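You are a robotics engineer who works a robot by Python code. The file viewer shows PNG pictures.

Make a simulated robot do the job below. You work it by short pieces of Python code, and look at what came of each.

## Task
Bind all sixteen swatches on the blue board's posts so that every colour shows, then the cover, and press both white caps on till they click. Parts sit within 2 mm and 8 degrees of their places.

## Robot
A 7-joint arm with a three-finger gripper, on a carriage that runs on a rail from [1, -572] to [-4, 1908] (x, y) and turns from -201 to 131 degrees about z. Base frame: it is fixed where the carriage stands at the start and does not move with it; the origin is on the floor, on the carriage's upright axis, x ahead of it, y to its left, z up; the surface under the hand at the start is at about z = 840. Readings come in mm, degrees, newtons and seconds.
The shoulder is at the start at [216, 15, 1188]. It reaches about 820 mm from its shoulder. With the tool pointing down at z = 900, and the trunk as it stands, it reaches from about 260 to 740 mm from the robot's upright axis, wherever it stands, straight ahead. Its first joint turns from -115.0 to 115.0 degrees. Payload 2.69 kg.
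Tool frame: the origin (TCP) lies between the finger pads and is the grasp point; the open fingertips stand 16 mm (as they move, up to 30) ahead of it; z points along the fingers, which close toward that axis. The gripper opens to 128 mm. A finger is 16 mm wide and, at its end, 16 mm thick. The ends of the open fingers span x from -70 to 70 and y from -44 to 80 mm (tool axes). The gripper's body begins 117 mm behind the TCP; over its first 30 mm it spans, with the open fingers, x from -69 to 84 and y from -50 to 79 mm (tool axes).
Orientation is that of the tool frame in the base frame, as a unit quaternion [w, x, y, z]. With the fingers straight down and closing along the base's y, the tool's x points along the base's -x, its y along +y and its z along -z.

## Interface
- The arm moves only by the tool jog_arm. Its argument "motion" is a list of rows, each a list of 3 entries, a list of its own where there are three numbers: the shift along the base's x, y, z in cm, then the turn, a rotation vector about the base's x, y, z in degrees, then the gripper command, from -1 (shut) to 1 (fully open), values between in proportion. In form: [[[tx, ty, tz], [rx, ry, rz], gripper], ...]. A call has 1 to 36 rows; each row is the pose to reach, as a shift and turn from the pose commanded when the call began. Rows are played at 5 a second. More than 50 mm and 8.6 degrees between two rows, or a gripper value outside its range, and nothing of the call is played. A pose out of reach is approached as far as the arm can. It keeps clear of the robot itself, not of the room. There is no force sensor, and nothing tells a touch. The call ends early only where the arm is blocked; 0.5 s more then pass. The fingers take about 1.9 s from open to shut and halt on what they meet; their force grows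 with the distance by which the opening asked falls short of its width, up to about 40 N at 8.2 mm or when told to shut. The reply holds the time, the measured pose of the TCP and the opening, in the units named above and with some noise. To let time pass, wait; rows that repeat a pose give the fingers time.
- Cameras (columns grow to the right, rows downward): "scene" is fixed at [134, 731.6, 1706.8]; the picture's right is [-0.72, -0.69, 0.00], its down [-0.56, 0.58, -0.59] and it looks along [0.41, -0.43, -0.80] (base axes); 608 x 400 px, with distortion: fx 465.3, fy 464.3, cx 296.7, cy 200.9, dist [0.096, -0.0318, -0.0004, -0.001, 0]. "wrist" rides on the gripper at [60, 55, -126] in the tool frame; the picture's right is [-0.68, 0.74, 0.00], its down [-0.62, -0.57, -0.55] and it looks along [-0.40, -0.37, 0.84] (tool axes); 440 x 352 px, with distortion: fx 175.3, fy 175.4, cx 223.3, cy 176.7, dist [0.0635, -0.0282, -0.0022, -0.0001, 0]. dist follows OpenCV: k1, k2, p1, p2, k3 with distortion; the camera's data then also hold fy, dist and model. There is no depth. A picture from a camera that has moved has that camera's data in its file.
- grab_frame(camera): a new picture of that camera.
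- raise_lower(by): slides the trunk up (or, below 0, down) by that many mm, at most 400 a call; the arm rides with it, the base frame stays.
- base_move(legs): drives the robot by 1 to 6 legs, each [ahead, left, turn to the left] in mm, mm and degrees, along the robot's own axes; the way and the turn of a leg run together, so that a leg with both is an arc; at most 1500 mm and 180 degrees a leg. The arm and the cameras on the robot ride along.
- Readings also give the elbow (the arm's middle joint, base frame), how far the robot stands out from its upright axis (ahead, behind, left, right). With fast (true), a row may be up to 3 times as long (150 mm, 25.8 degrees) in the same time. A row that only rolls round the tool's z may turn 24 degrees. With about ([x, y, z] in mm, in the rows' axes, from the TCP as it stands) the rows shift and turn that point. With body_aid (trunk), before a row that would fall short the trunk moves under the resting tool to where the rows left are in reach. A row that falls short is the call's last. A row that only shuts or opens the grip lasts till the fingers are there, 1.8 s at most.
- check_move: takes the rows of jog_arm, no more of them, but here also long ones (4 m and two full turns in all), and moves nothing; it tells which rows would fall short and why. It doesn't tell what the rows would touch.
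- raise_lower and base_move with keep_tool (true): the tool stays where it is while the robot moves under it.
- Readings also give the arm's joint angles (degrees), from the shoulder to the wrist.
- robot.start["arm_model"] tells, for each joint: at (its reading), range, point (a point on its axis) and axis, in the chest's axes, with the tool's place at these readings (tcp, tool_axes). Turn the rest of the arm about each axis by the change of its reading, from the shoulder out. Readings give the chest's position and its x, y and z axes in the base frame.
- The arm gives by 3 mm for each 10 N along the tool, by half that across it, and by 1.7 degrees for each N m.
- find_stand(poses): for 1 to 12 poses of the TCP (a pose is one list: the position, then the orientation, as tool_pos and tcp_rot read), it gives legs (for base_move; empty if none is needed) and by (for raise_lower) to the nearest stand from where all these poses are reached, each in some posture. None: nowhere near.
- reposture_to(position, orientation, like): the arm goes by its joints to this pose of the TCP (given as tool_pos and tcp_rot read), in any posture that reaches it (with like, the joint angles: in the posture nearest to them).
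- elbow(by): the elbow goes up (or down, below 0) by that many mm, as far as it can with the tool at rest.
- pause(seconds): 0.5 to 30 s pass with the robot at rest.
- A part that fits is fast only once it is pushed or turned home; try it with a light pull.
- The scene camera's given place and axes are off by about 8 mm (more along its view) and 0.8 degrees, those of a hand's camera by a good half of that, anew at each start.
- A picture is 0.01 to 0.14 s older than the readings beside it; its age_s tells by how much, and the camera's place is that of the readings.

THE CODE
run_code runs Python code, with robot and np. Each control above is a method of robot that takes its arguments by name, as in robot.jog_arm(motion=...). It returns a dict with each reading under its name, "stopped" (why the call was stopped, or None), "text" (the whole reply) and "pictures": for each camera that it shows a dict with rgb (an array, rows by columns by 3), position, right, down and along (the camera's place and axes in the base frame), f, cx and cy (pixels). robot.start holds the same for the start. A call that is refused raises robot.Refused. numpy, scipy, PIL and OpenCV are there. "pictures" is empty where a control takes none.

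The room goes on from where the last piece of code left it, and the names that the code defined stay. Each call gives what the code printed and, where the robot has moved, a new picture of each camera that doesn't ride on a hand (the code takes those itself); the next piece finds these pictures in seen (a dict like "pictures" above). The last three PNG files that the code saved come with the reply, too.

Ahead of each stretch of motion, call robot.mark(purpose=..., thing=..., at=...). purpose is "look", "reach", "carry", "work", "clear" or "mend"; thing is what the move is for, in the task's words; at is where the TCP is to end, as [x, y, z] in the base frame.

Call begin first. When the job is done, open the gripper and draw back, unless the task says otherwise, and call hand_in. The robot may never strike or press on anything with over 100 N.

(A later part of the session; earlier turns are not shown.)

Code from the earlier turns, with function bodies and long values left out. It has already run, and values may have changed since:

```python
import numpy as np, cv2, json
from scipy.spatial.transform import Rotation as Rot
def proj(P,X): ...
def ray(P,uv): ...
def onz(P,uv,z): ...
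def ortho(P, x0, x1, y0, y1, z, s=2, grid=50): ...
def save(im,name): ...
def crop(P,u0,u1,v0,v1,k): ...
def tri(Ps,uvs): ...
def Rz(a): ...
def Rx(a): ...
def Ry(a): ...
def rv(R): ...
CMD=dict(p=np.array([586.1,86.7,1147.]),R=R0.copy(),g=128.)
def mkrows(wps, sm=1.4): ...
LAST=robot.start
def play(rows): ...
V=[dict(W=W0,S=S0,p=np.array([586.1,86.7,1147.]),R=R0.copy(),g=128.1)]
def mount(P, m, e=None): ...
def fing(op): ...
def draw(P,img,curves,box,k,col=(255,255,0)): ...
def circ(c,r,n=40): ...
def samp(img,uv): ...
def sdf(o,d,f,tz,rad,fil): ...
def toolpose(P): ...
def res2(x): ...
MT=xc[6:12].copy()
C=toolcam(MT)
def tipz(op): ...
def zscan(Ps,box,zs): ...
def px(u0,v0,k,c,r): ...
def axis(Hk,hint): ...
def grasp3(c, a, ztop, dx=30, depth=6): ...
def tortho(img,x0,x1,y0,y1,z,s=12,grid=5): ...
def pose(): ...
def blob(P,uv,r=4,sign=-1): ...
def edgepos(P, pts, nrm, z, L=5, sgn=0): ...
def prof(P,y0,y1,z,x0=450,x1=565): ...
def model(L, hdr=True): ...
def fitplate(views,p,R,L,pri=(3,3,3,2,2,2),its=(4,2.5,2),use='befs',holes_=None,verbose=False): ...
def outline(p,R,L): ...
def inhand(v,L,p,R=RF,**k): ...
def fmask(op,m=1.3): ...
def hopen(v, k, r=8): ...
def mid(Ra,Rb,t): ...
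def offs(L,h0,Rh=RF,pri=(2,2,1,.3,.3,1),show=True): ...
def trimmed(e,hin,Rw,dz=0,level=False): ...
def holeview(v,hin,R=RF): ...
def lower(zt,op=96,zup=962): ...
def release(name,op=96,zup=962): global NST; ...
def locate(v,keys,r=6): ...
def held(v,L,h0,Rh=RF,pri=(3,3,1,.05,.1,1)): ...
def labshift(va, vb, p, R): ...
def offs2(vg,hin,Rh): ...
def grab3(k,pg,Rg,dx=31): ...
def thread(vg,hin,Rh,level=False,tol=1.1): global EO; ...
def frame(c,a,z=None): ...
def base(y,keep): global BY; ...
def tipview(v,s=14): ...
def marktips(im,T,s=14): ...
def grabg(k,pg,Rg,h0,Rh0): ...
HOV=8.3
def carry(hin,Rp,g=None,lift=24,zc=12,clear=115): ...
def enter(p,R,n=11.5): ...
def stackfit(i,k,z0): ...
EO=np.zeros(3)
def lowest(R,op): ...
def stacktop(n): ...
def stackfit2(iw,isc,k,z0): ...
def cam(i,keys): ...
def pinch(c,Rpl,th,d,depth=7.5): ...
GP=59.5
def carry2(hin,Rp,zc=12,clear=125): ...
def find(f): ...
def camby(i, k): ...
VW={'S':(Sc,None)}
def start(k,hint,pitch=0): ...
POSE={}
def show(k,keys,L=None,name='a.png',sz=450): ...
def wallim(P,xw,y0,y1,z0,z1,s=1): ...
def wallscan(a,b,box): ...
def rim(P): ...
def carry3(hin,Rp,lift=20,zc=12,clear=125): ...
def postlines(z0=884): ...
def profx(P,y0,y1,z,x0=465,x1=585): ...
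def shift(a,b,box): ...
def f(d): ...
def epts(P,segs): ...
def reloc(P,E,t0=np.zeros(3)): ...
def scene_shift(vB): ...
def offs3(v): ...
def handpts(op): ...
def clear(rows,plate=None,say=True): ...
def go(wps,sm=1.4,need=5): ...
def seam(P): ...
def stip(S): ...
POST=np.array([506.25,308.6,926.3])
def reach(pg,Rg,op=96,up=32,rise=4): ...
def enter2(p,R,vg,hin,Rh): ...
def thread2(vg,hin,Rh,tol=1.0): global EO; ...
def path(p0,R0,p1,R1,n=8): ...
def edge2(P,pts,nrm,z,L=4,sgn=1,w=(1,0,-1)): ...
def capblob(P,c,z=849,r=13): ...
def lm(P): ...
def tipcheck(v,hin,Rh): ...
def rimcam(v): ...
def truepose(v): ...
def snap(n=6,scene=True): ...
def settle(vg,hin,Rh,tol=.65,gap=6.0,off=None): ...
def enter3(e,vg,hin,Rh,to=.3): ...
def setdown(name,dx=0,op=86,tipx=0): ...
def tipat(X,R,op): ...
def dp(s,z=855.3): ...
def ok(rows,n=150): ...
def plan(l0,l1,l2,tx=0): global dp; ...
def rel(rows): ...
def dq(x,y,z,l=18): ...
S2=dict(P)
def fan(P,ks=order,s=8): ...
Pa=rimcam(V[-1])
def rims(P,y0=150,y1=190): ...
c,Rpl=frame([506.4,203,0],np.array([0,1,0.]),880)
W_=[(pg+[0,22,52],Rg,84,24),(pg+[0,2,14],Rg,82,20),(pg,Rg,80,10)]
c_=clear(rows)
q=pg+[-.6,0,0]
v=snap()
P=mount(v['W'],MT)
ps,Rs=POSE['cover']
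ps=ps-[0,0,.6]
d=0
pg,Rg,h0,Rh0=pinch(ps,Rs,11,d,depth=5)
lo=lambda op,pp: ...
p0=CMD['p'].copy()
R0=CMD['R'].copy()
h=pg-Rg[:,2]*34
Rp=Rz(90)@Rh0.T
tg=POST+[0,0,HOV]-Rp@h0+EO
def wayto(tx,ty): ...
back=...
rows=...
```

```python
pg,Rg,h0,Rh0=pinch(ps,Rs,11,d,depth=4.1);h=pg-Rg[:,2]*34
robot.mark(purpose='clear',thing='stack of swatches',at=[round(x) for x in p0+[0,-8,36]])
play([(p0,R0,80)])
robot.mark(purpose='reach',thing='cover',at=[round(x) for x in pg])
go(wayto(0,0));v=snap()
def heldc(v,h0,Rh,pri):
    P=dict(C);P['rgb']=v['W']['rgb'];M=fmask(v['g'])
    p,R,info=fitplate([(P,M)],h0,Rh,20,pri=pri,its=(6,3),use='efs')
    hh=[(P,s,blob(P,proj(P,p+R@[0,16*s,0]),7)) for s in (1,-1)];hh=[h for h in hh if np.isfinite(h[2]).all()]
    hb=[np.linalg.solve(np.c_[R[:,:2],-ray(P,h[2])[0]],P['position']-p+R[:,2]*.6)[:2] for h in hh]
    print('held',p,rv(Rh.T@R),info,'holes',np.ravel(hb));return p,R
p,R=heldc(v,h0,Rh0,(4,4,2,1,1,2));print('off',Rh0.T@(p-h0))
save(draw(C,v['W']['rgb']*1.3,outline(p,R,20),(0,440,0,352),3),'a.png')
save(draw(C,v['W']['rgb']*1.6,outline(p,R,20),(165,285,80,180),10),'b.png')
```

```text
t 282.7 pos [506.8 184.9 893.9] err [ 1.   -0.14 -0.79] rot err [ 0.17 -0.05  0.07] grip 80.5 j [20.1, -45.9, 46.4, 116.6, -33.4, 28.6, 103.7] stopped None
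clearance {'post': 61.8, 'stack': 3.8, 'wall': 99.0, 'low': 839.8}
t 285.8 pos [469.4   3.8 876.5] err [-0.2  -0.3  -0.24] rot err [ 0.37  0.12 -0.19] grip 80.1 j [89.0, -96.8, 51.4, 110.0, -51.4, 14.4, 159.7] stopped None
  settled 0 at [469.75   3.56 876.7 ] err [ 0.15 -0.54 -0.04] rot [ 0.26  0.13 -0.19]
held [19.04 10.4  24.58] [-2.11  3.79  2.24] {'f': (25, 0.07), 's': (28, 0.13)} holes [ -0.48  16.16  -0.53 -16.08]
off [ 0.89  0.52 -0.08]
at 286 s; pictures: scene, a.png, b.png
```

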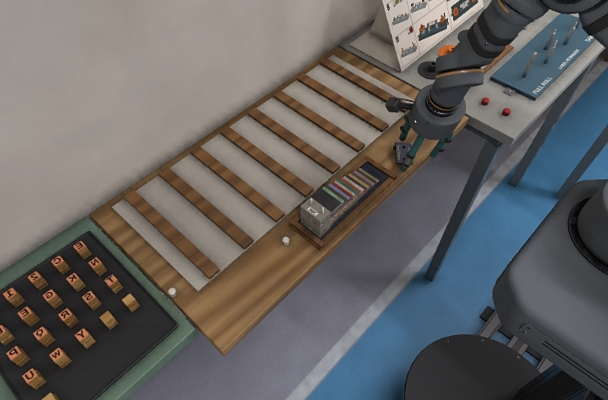

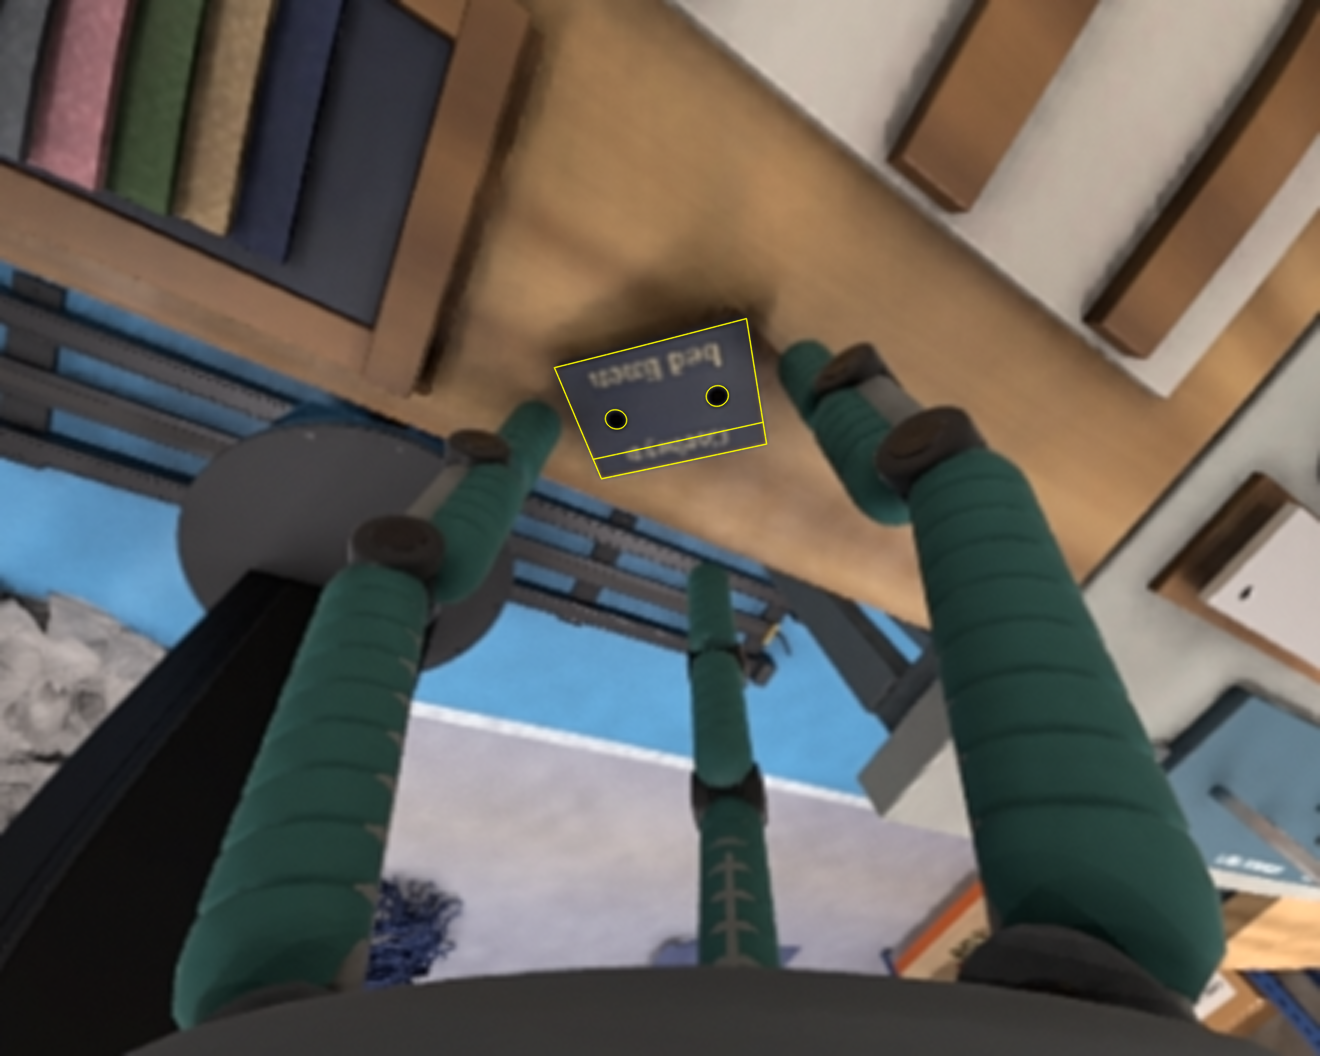

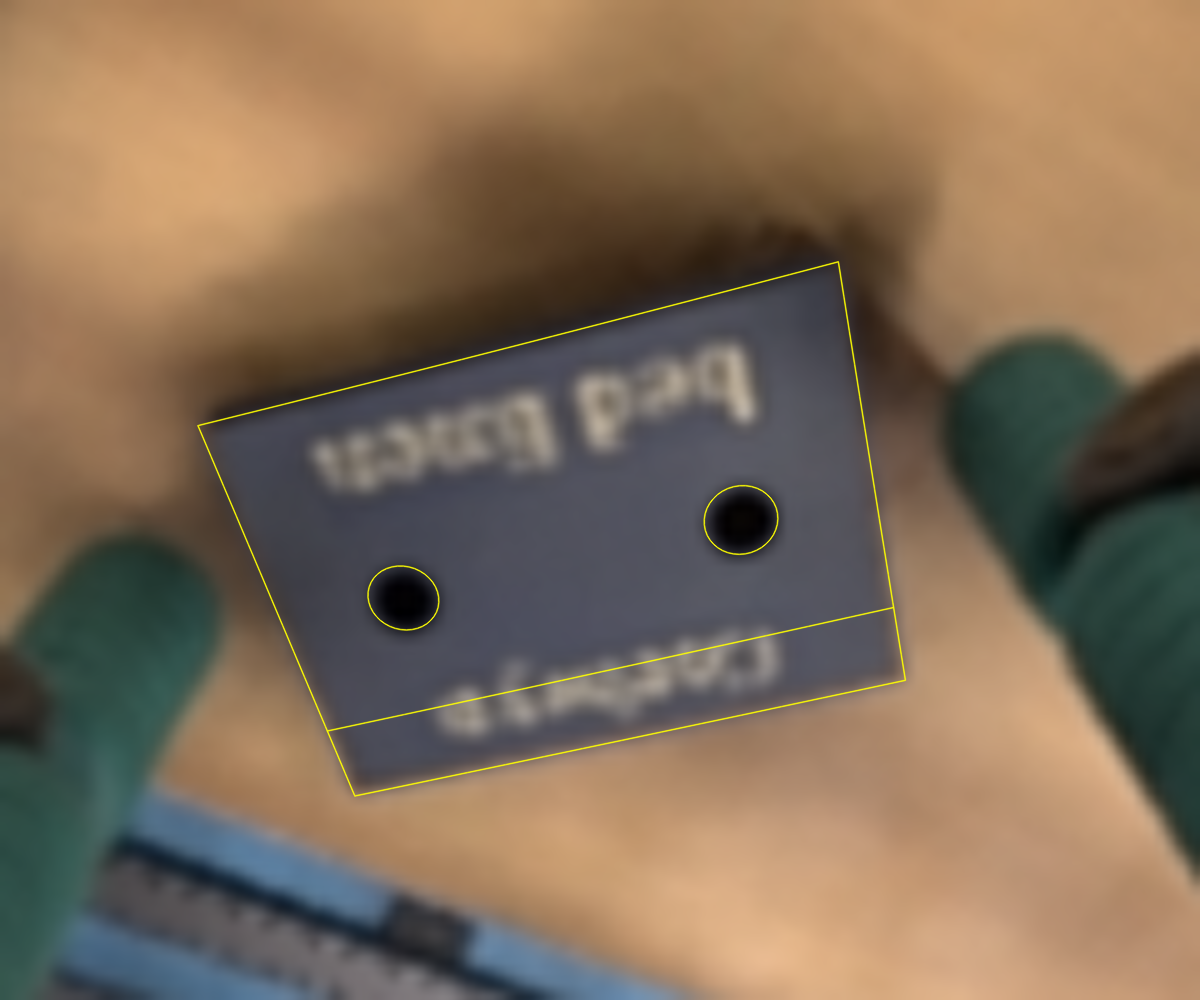

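```python
play([(pg,Rg,GP)]);print(LAST['grip_width']);assert 64<LAST['grip_width']<69
vg=snap();hi=p-R[:,1]*(R[:,1]@(p-h0));R1=Rh0@Rx(-2.1)@Ry(3)
hin,Rh=heldc(vg,hi,R1,(3,3,1,1,1,2));print('rel',rv(Rh0.T@Rh),Rh0.T@(hin-h0))
save(draw(C,vg['W']['rgb']*1.6,outline(hin,Rh,20),(165,285,80,180),10),'b.png')
```

```text
t 286.9 pos [469.    3.9 876.9] err [-0.6  -0.2   0.16] rot err [ 0.38 -0.3  -0.09] grip 66.7 j [90.2, -98.2, 51.5, 109.5, -52.3, 14.6, 160.5] stopped None
66.7
  settled 0 at [469.69   4.43 875.78] err [ 0.09  0.33 -0.96] rot [ 0.14 -0.42 -0.13]
held [18.46 10.42 25.52] [-0.01  0.13  2.48] {'f': (25, 0.09), 's': (11, 0.09)} holes [ -0.32  16.19  -0.18 -16.24]
rel [-2.04  3.17  2.42] [ 0.23  0.2  -0.91]
at 287 s; pictures: scene, b.png
```

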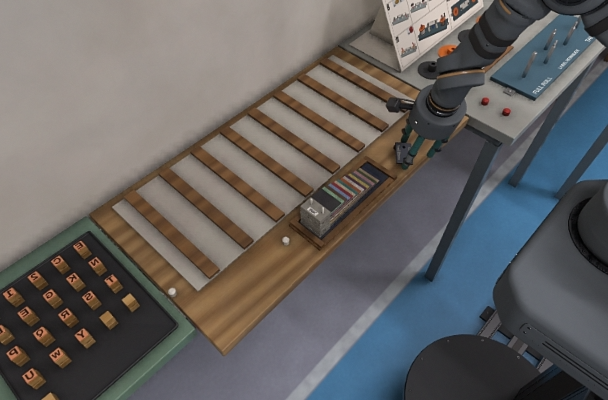

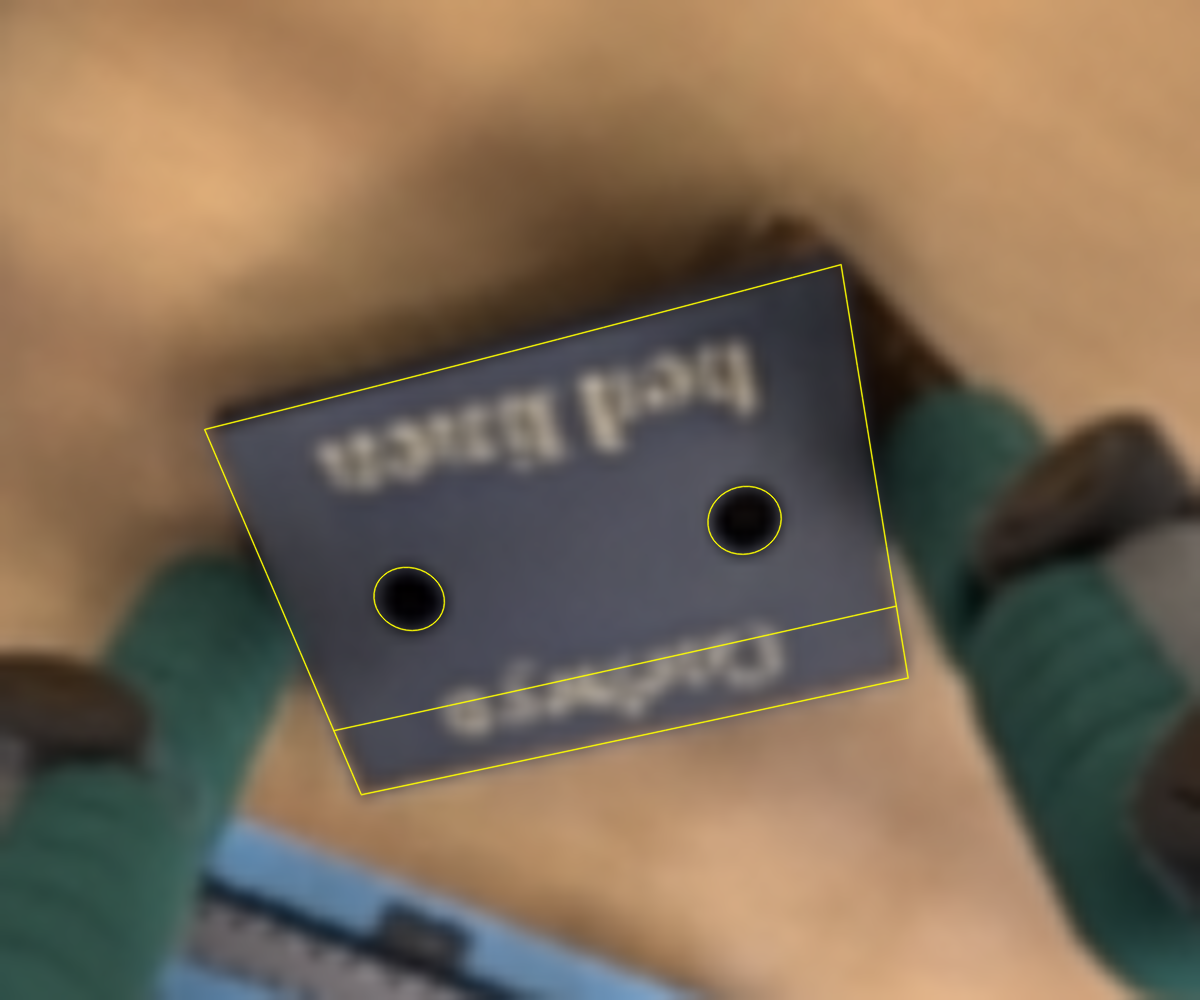

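```python
u=hin-C['position'];hin=hin-u/np.linalg.norm(u)*.6+Rh[:,:2]@[-.1,0]
Rp=Rz(90)@Rh.T;tg=POST+[0,0,HOV]-Rp@hin+EO
p0=CMD['p'].copy();t=.5;m=p0+(tg-p0)*t;m[2]=tg[2]+12
W_=[(p0+[-2,1,20],None,None,10),(m,mid(CMD['R'],Rp,t),None,30),(tg+[0,0,12],Rp,None,30),(tg,Rp,None,7)]
r=ok(mkrows(W_));print(r);assert r.startswith('every')
robot.mark(purpose='carry',thing='cover',at=[round(x) for x in tg])
go(W_)
e,Rw=offs2(vg,hin,Rh)
save(tipcheck(V[-1],hin,Rh),'b.png')
h2,R2=heldc(V[-1],hin,Rh,(3,3,2,2,2,2))
S3=dict(S2);S3['rgb']=V[-1]['S']['rgb'];pt,Rt=truepose(V[-1])
save(np.hstack([draw(C,V[-1]['W']['rgb']*1.4,outline(h2,R2,20),(140,300,20,180),6),draw(S3,S3['rgb']*1.4,outline(pt+Rt@hin,Rt@Rh,20),(288,348,175,235),16)]),'c.png')
```

```text
every row is in reach
clearance {'post': 9.1, 'stack': 16.9, 'wall': 99.0, 'low': 840.2}
t 290.5 pos [506.1 291.5 961.1] err [-0.35  0.96 -1.13] rot err [ 0.17 -0.39 -0.3 ] grip 66.7 j [28.7, -67.0, 44.1, 93.3, -21.5, 57.4, 90.2] stopped None
  settled 0 at [507.31 291.19 961.6 ] err [ 0.86  0.65 -0.63] rot [ 0.09 -0.47 -0.19]
   marks x [-0.24 -0.12 -0.16   nan] y [0.22  nan]
label shift [-0.06 -0.02] offset [0.71 0.07 7.89] plate turn [ 0.09 -0.47 -0.19]
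   marks x [-0.24 -0.12 -0.16   nan] y [0.22  nan]
held [19.48  9.8   9.29] [-14.13 -11.8   -0.67] {'f': (25, 1.43), 's': (4, 0.01)} holes [ 1.44 13.28]
   marks x [-0.24 -0.12 -0.16   nan] y [0.22  nan]
at 290 s; pictures: scene, b.png, c.png
```

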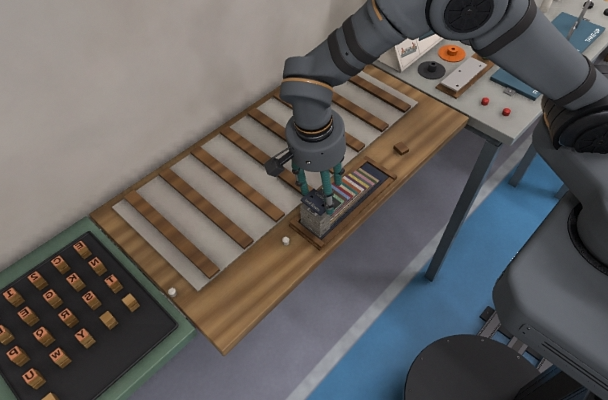

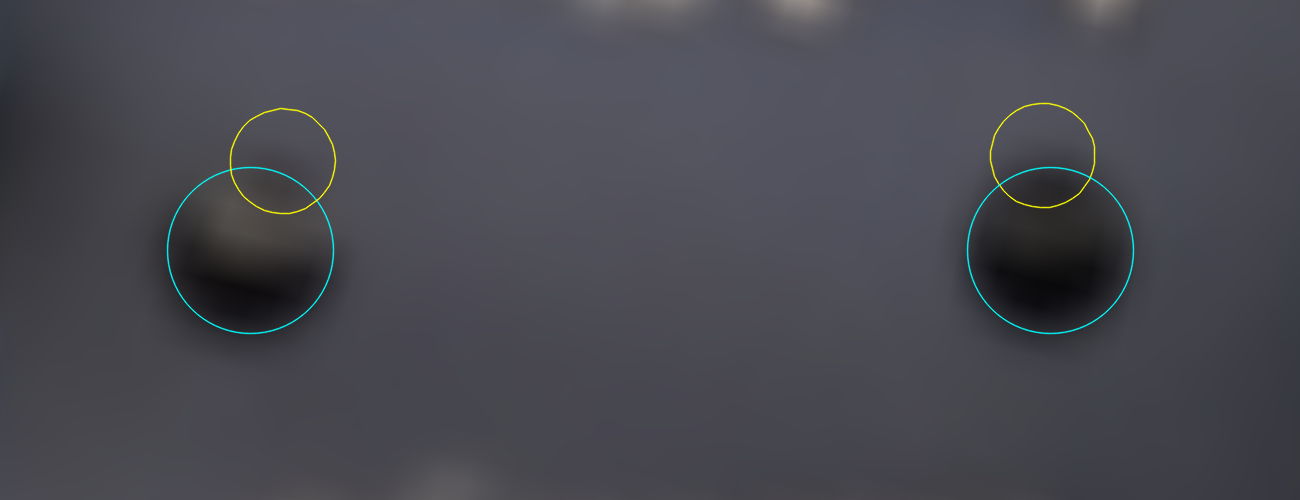

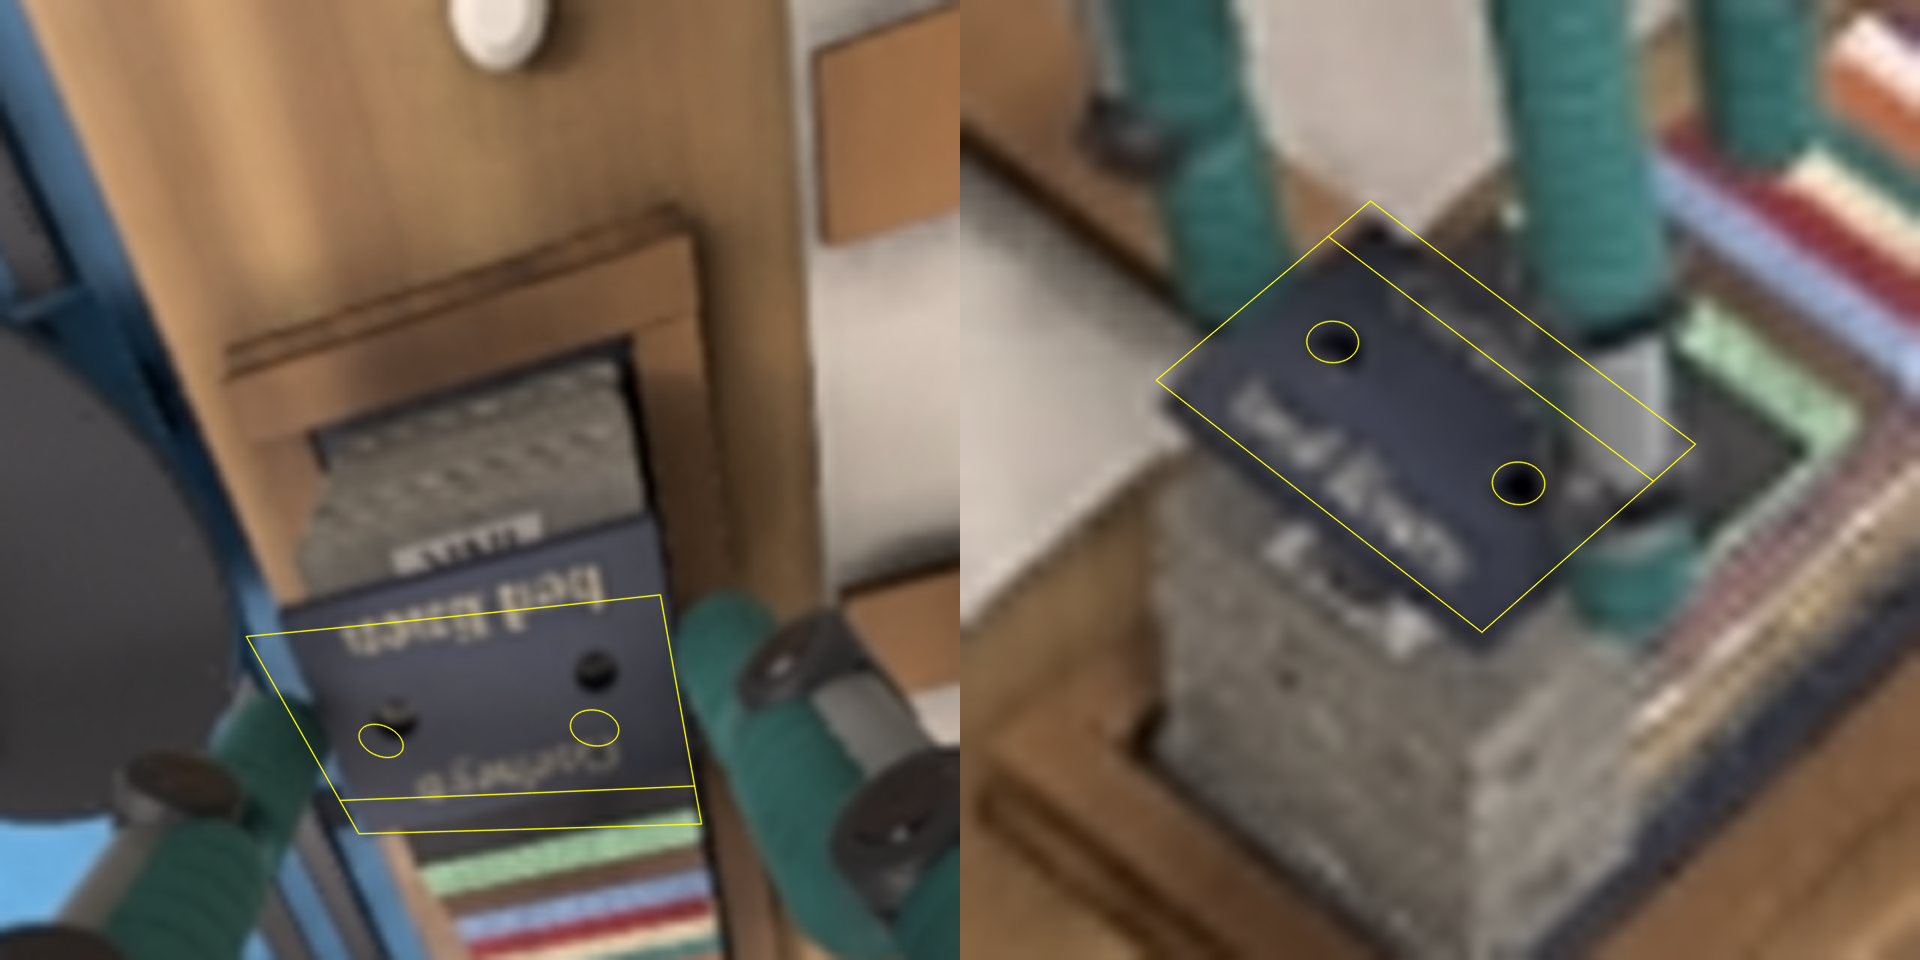

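```python
e,Rw=settle(vg,hin,Rh,gap=6.2)
def boost(im): return np.clip(255*(im/255.*2.2)**.7,0,255)
save(boost(tipcheck(V[-1],hin,Rh)),'b.png')
Pb=rimcam(V[-1]);save(np.hstack([ortho(Q,465,548,300,345,z,10,10) for Q,z in ((Pa,912),(Pb,912),(Pa,848),(Pb,848))])*1.5,'a.png')
```

```text
settled 0 at [507.31 291.19 961.6 ] err [ 0.86  0.65 -0.63] rot [ 0.09 -0.47 -0.19]
   marks x [-0.22 -0.17 -0.12   nan] y [0.22  nan]
label shift [-0.06 -0.02] offset [0.7  0.06 7.89] plate turn [ 0.09 -0.47 -0.19]
t 291.1 pos [505.5 290.2 960.3] err [-0.25 -0.13 -0.24] rot err [ 0.11  0.18 -0.24] grip 66.7 j [28.6, -66.7, 44.3, 93.2, -21.1, 57.6, 89.6] stopped None
  settled 0 at [505.55 289.63 959.45] err [-0.2  -0.7  -1.09] rot [ 0.07  0.03 -0.11]
   marks x [-1.23 -0.83 -1.13   nan] y [-0.71   nan]
label shift [-0.07 -0.02] offset [-0.43 -0.59  6.3 ] plate turn [ 0.07  0.03 -0.11]
   marks x [-1.23 -0.83 -1.13   nan] y [-0.71   nan]
   marks x [-1.23 -0.83 -1.13   nan] y [-0.71   nan]
at 291 s; pictures: scene, b.png, a.png
```

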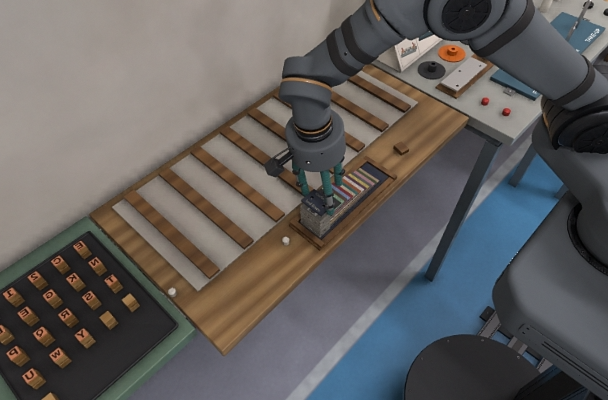

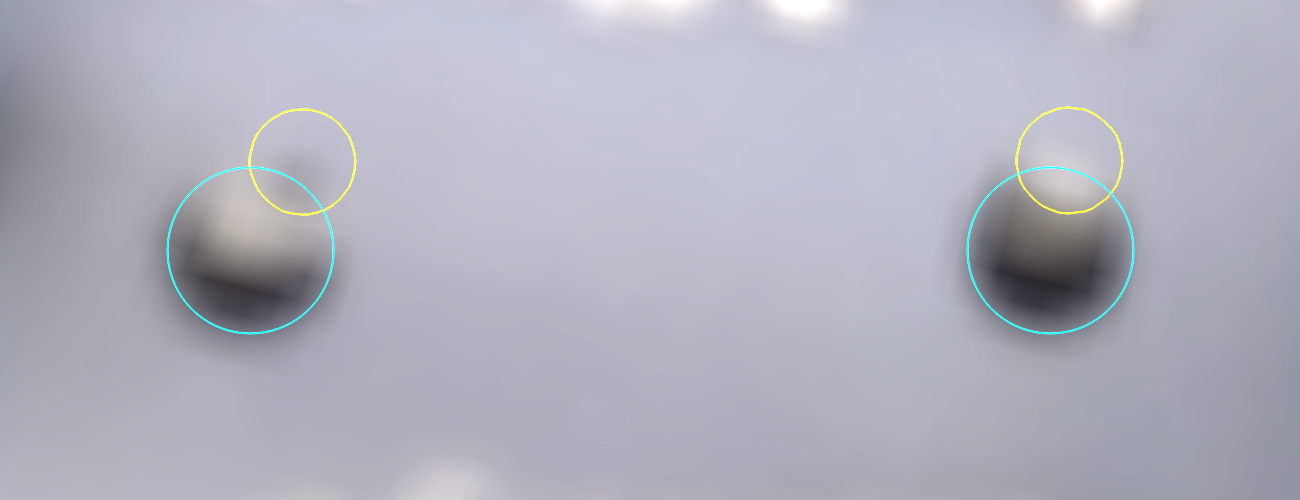

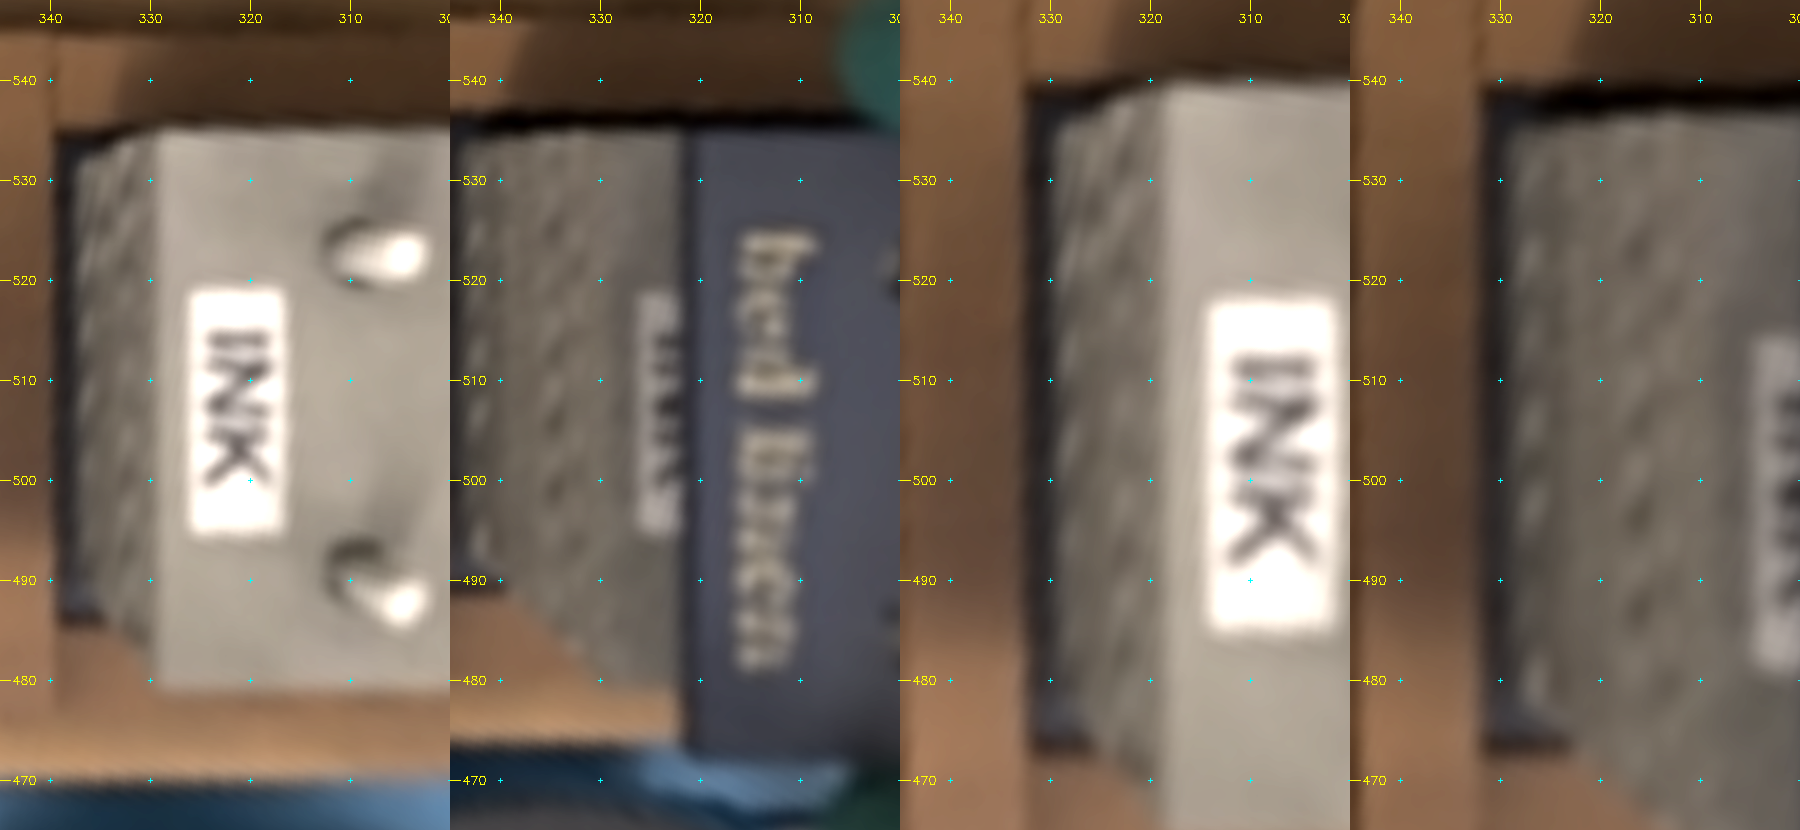

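```python
enter3(e,vg,hin,Rh,to=0)
```

```text
t 292.2 pos [505.8 292.  953.7] err [-0.16  1.45 -0.54] rot err [ 0.11  0.18 -0.24] grip 66.7 j [28.7, -66.8, 45.2, 93.3, -20.9, 56.7, 90.1] stopped None
  settled 0 at [506.77 290.02 953.95] err [ 0.81 -0.53 -0.28] rot [ 0.05 -0.05 -0.19]
label shift [-0.07 -0.03] z lag -0.41236414922786935
   marks x [-1.23 -0.83 -1.13   nan] y [-0.71   nan]
   marks x [0.49 0.77 0.57  nan] y [-0.71   nan]
at 292 s; pictures: scene, b.png
```

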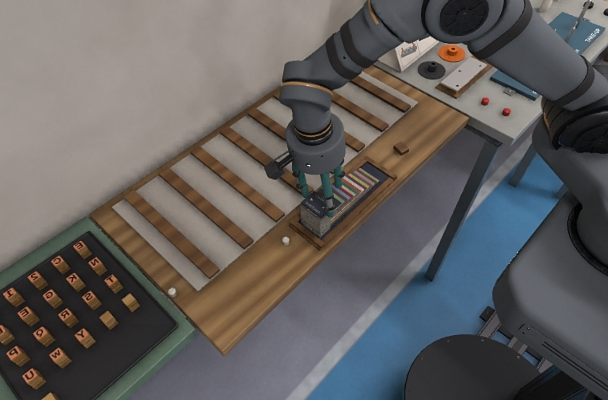

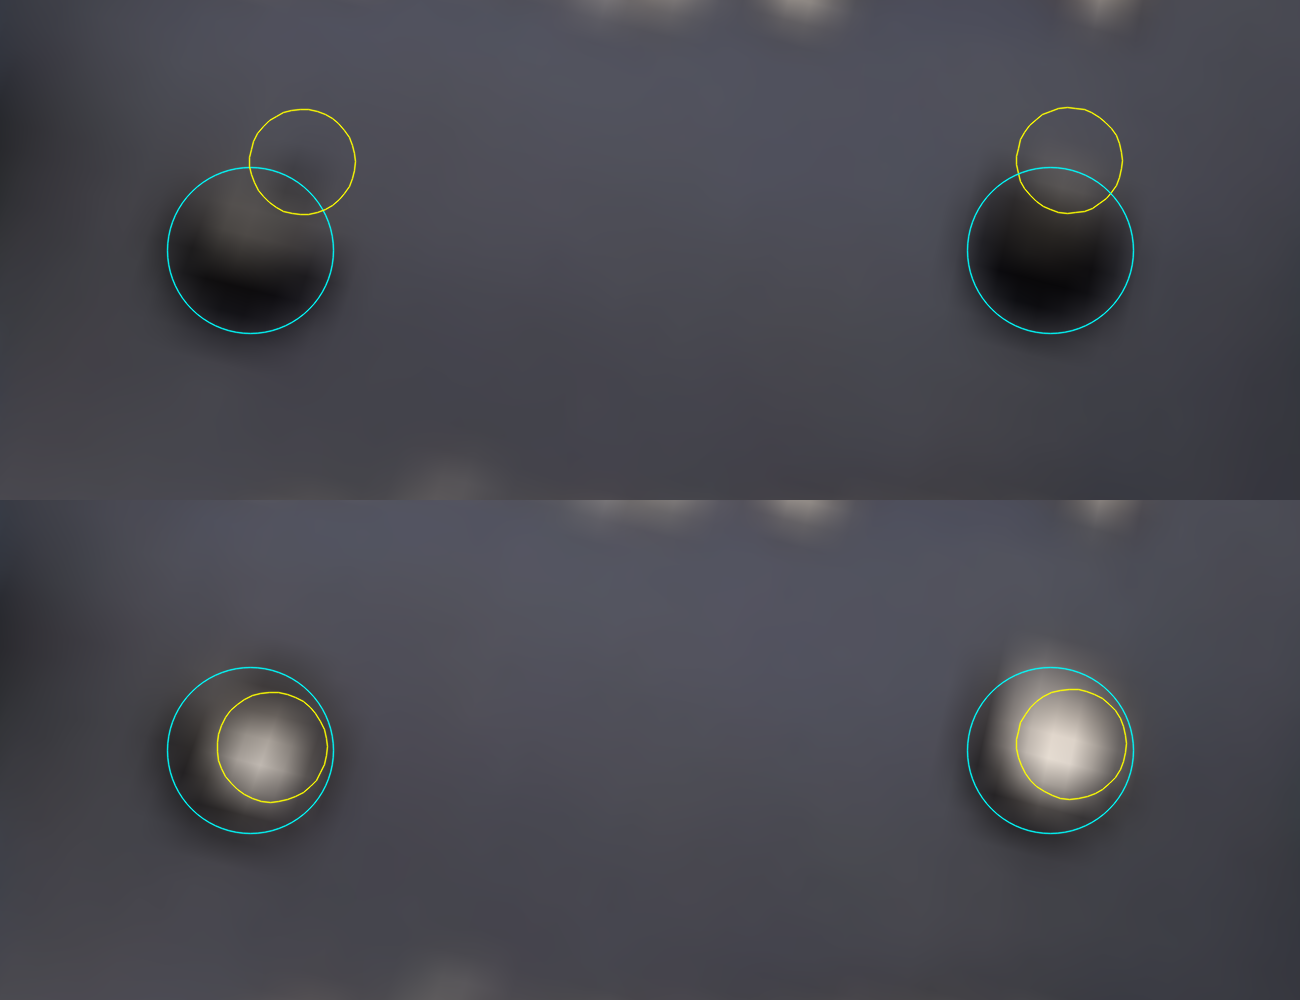

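```python
setdown('cover',.2,op=80,tipx=.8)
v=V[-1];Pc=rimcam(v);S3['rgb']=v['S']['rgb']
ims=[]
for P,c_,r in ((VW['mi'][0],[607,622,845],24),(VW['rd'][0],[607,622,845],24),(VW['mi'][0],[526,383,845],16),(VW['rh'][0],[526,383,845],16),(S3,[526,383,845],8),(S3,[607,622,845],8)):
    u0,v0=np.clip(np.round(proj(P,np.array(c_,float))).astype(int)-r,0,[P['rgb'].shape[1]-2*r,999]);ims.append(crop(dict(rgb=P['rgb']*1.15),u0,u0+2*r,v0,v0+2*r,288//r))
save(np.vstack([np.hstack(ims[:3]),np.hstack(ims[3:])]),'a.png')
```

```text
clearance {'post': 8.4, 'stack': 3.1, 'wall': 99.0, 'low': 914.3}
t 293.2 pos [507.1 290.9 947.9] err [ 0.94  0.35 -0.25] rot err [ 0.21  0.12 -0.23] grip 66.7 j [28.8, -66.8, 46.1, 93.1, -20.7, 55.6, 90.4] stopped None
  settled 0 at [507.09 290.04 948.02] err [ 0.93 -0.51 -0.13] rot [ 0.2 -0.   0. ]
lag -0.192561821982963 [-0.06 -0.02]
t 294.0 pos [507.1 291.  948. ] err [ 0.94  0.45 -0.15] rot err [ 0.11  0.18 -0.24] grip 79.7 j [28.7, -66.8, 46.1, 93.1, -20.7, 55.6, 90.4] stopped None
clearance {'post': 14.3, 'stack': 6.8, 'wall': 99.0, 'low': 916.3}
t 295.0 pos [506.2 290.4 971.6] err [ 0.04 -0.15 -0.4 ] rot err [ 0.15  0.02 -0.23] grip 79.7 j [28.0, -65.9, 42.7, 93.2, -21.6, 59.5, 88.7] stopped None
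  settled 0 at [507.43 289.31 972.12] err [ 1.26 -1.24  0.12] rot [ 0.05 -0.1  -0.16]
   marks x [0.08 0.54 0.37  nan] y [-1.35   nan]
at 295 s; pictures: scene, r.png, a.png
```

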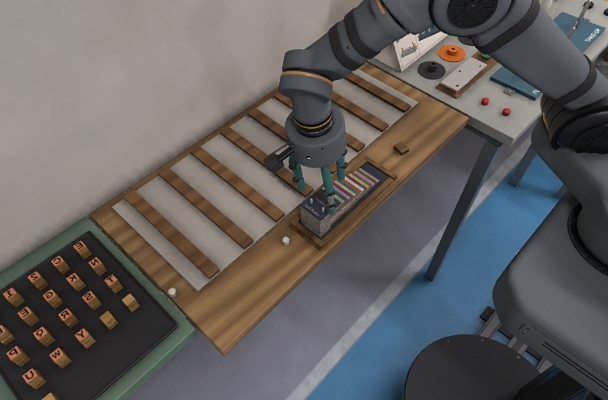

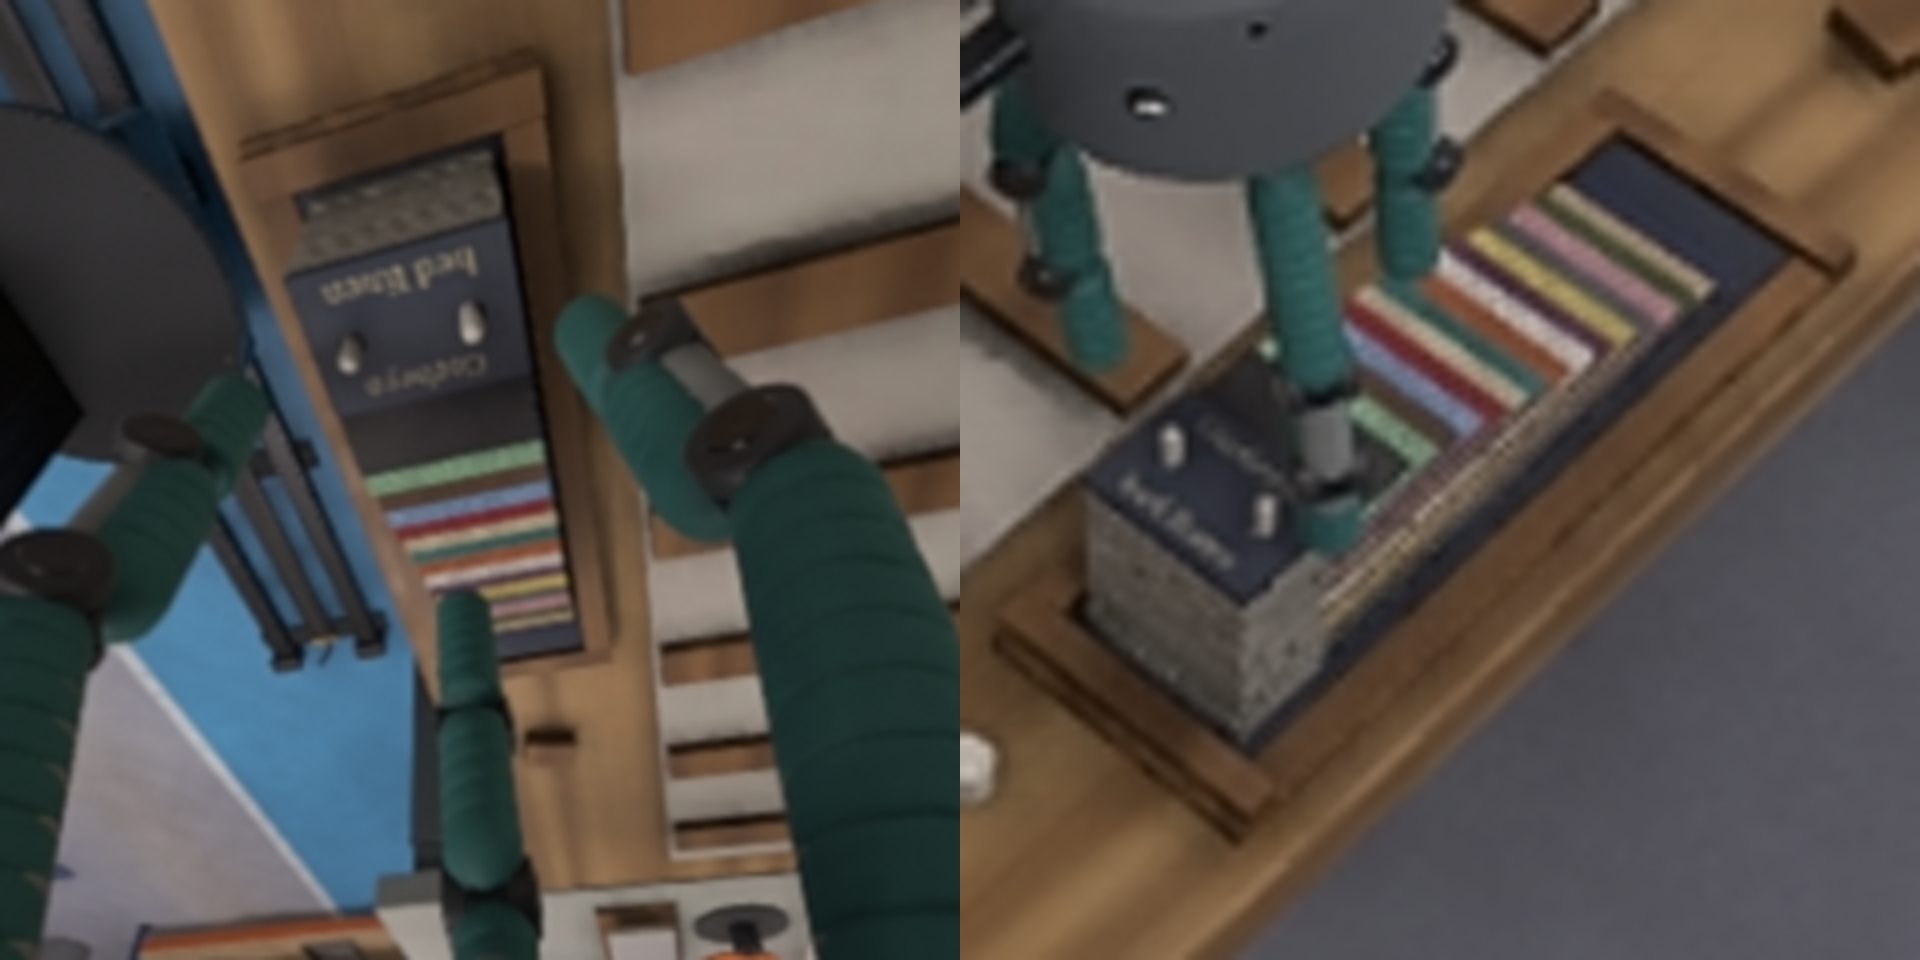

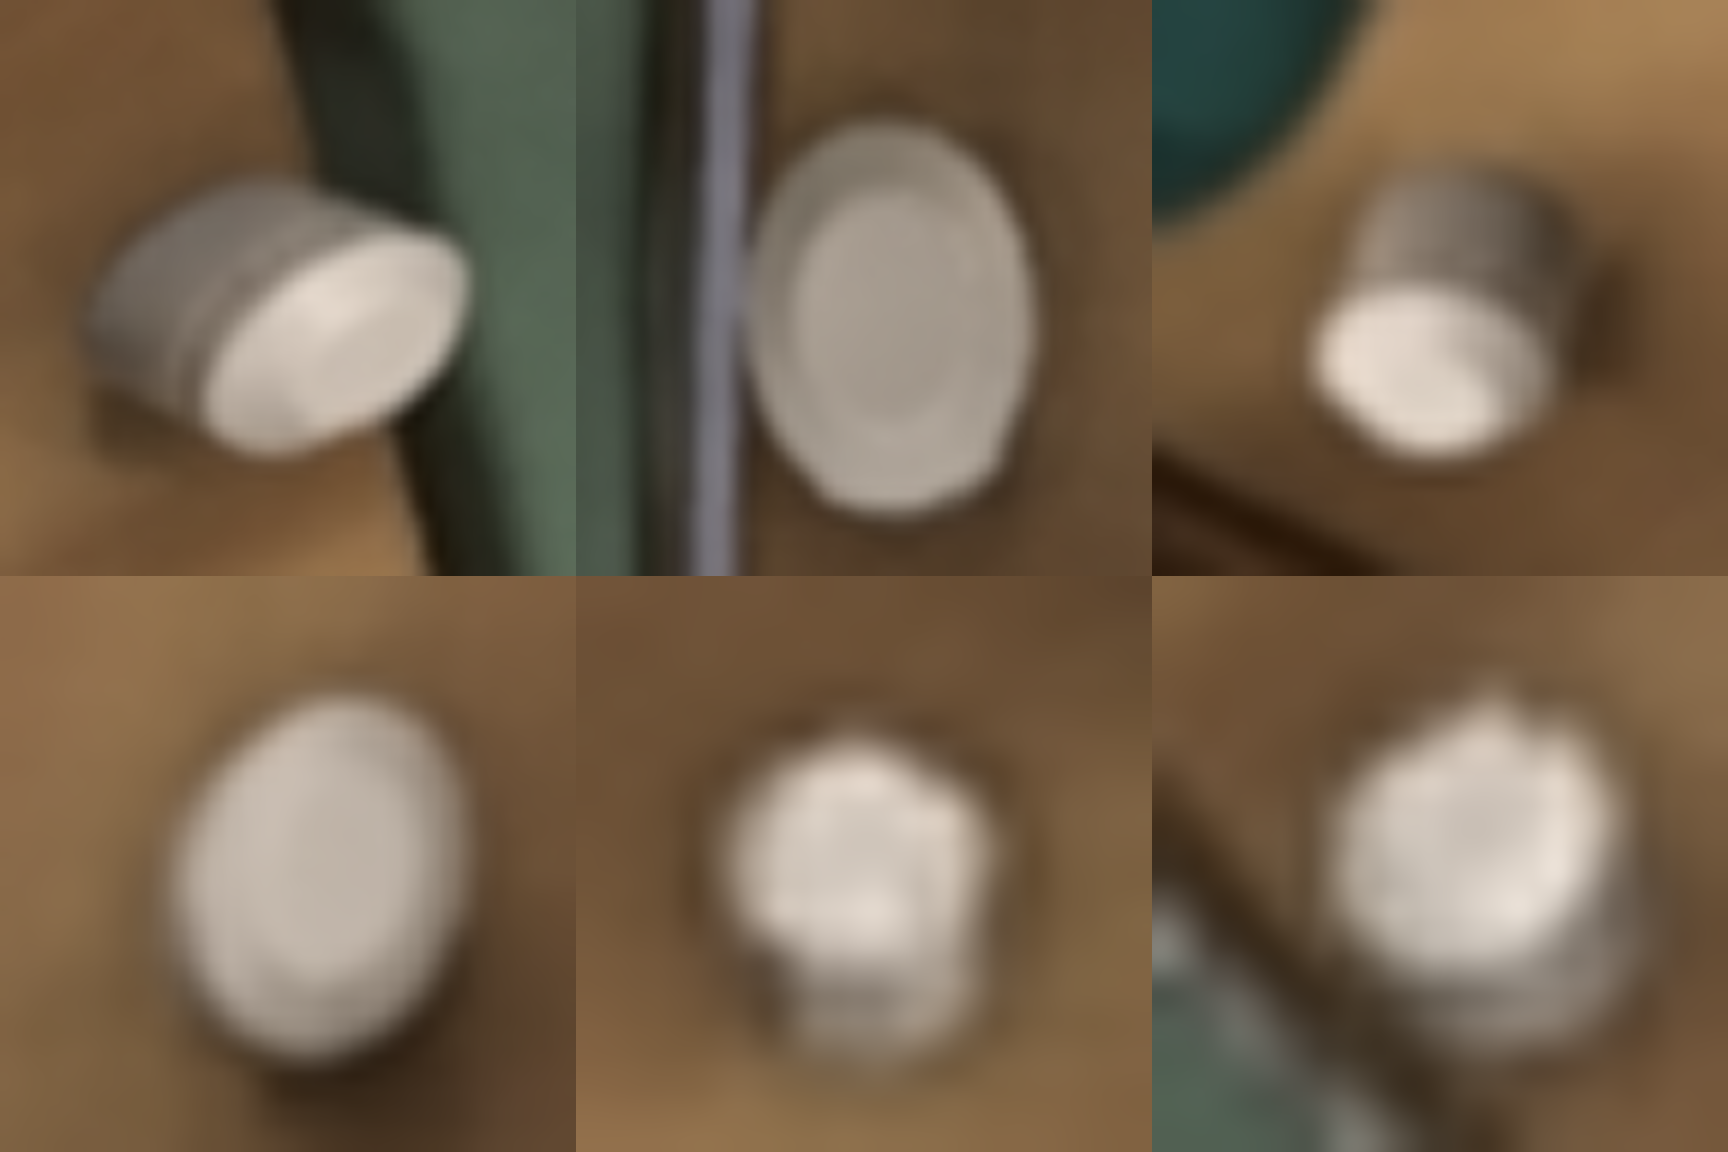

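```python
def capcurves(c,r,z0,z1,z2,r2): return [circ([c[0],c[1],z0],r),circ([c[0],c[1],z1],r),circ([c[0],c[1],z2],r2)]
def topcen(P,uv,r):
    u0,v0=np.round(uv).astype(int);im=P['rgb'][max(v0-r,0):v0+r+1,u0-r:u0+r+1,2].astype(float);th=np.percentile(im,97)*.82;m=np.clip((im-th)/10+.5,0,1)
    vv,uu=np.mgrid[max(v0-r,0):v0+r+1,u0-r:u0+r+1];uu=uu[:,:im.shape[1]];vv=vv[:,:im.shape[1]];return np.array([(m*uu).sum(),(m*vv).sum()])/m.sum()
caps={}
for n,c_,vs in ((1,[526,383,851],[(VW['mi'][0],14),(VW['rh'][0],16),(S3,7)]),(2,[607,620,851],[(VW['mi'][0],20),(VW['rd'][0],22),(S3,7)])):
    uv=[topcen(P,proj(P,np.array(c_,float)),r) for P,r in vs];X,er=tri([a[0] for a in vs],uv);print(n,X,er,[onz(a[0],u[None],851)[0].round(1) for a,u in zip(vs,uv)]);caps[n]=X
ims=[]
for n,P,r in ((2,VW['mi'][0],24),(2,VW['rd'][0],24),(1,VW['mi'][0],16),(1,VW['rh'][0],16),(1,S3,8),(2,S3,8)):
    c_=caps[n];u0,v0=np.clip(np.round(proj(P,np.r_[c_[:2],846])).astype(int)-r,0,[P['rgb'].shape[1]-2*r,999]);ims.append(draw(P,P['rgb']*1.15,capcurves(c_,8,838.3,c_[2]-.5,c_[2]+1.5,4.5),(u0,u0+2*r,v0,v0+2*r),288//r))
save(np.vstack([np.hstack(ims[:3]),np.hstack(ims[3:])]),'a.png')
```

```text
1 [525.35 383.13 851.37] 0.8084350595266735 [array([525.9, 381.9, 851. ]), array([525.4, 382.8, 851. ]), array([525.1, 383.8, 851. ])]
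2 [604.07 620.08 852.  ] 0.9510334826496973 [array([606. , 620.1, 851. ]), array([603.9, 620.4, 851. ]), array([604.1, 620.4, 851. ])]
at 295 s; pictures: a.png
```

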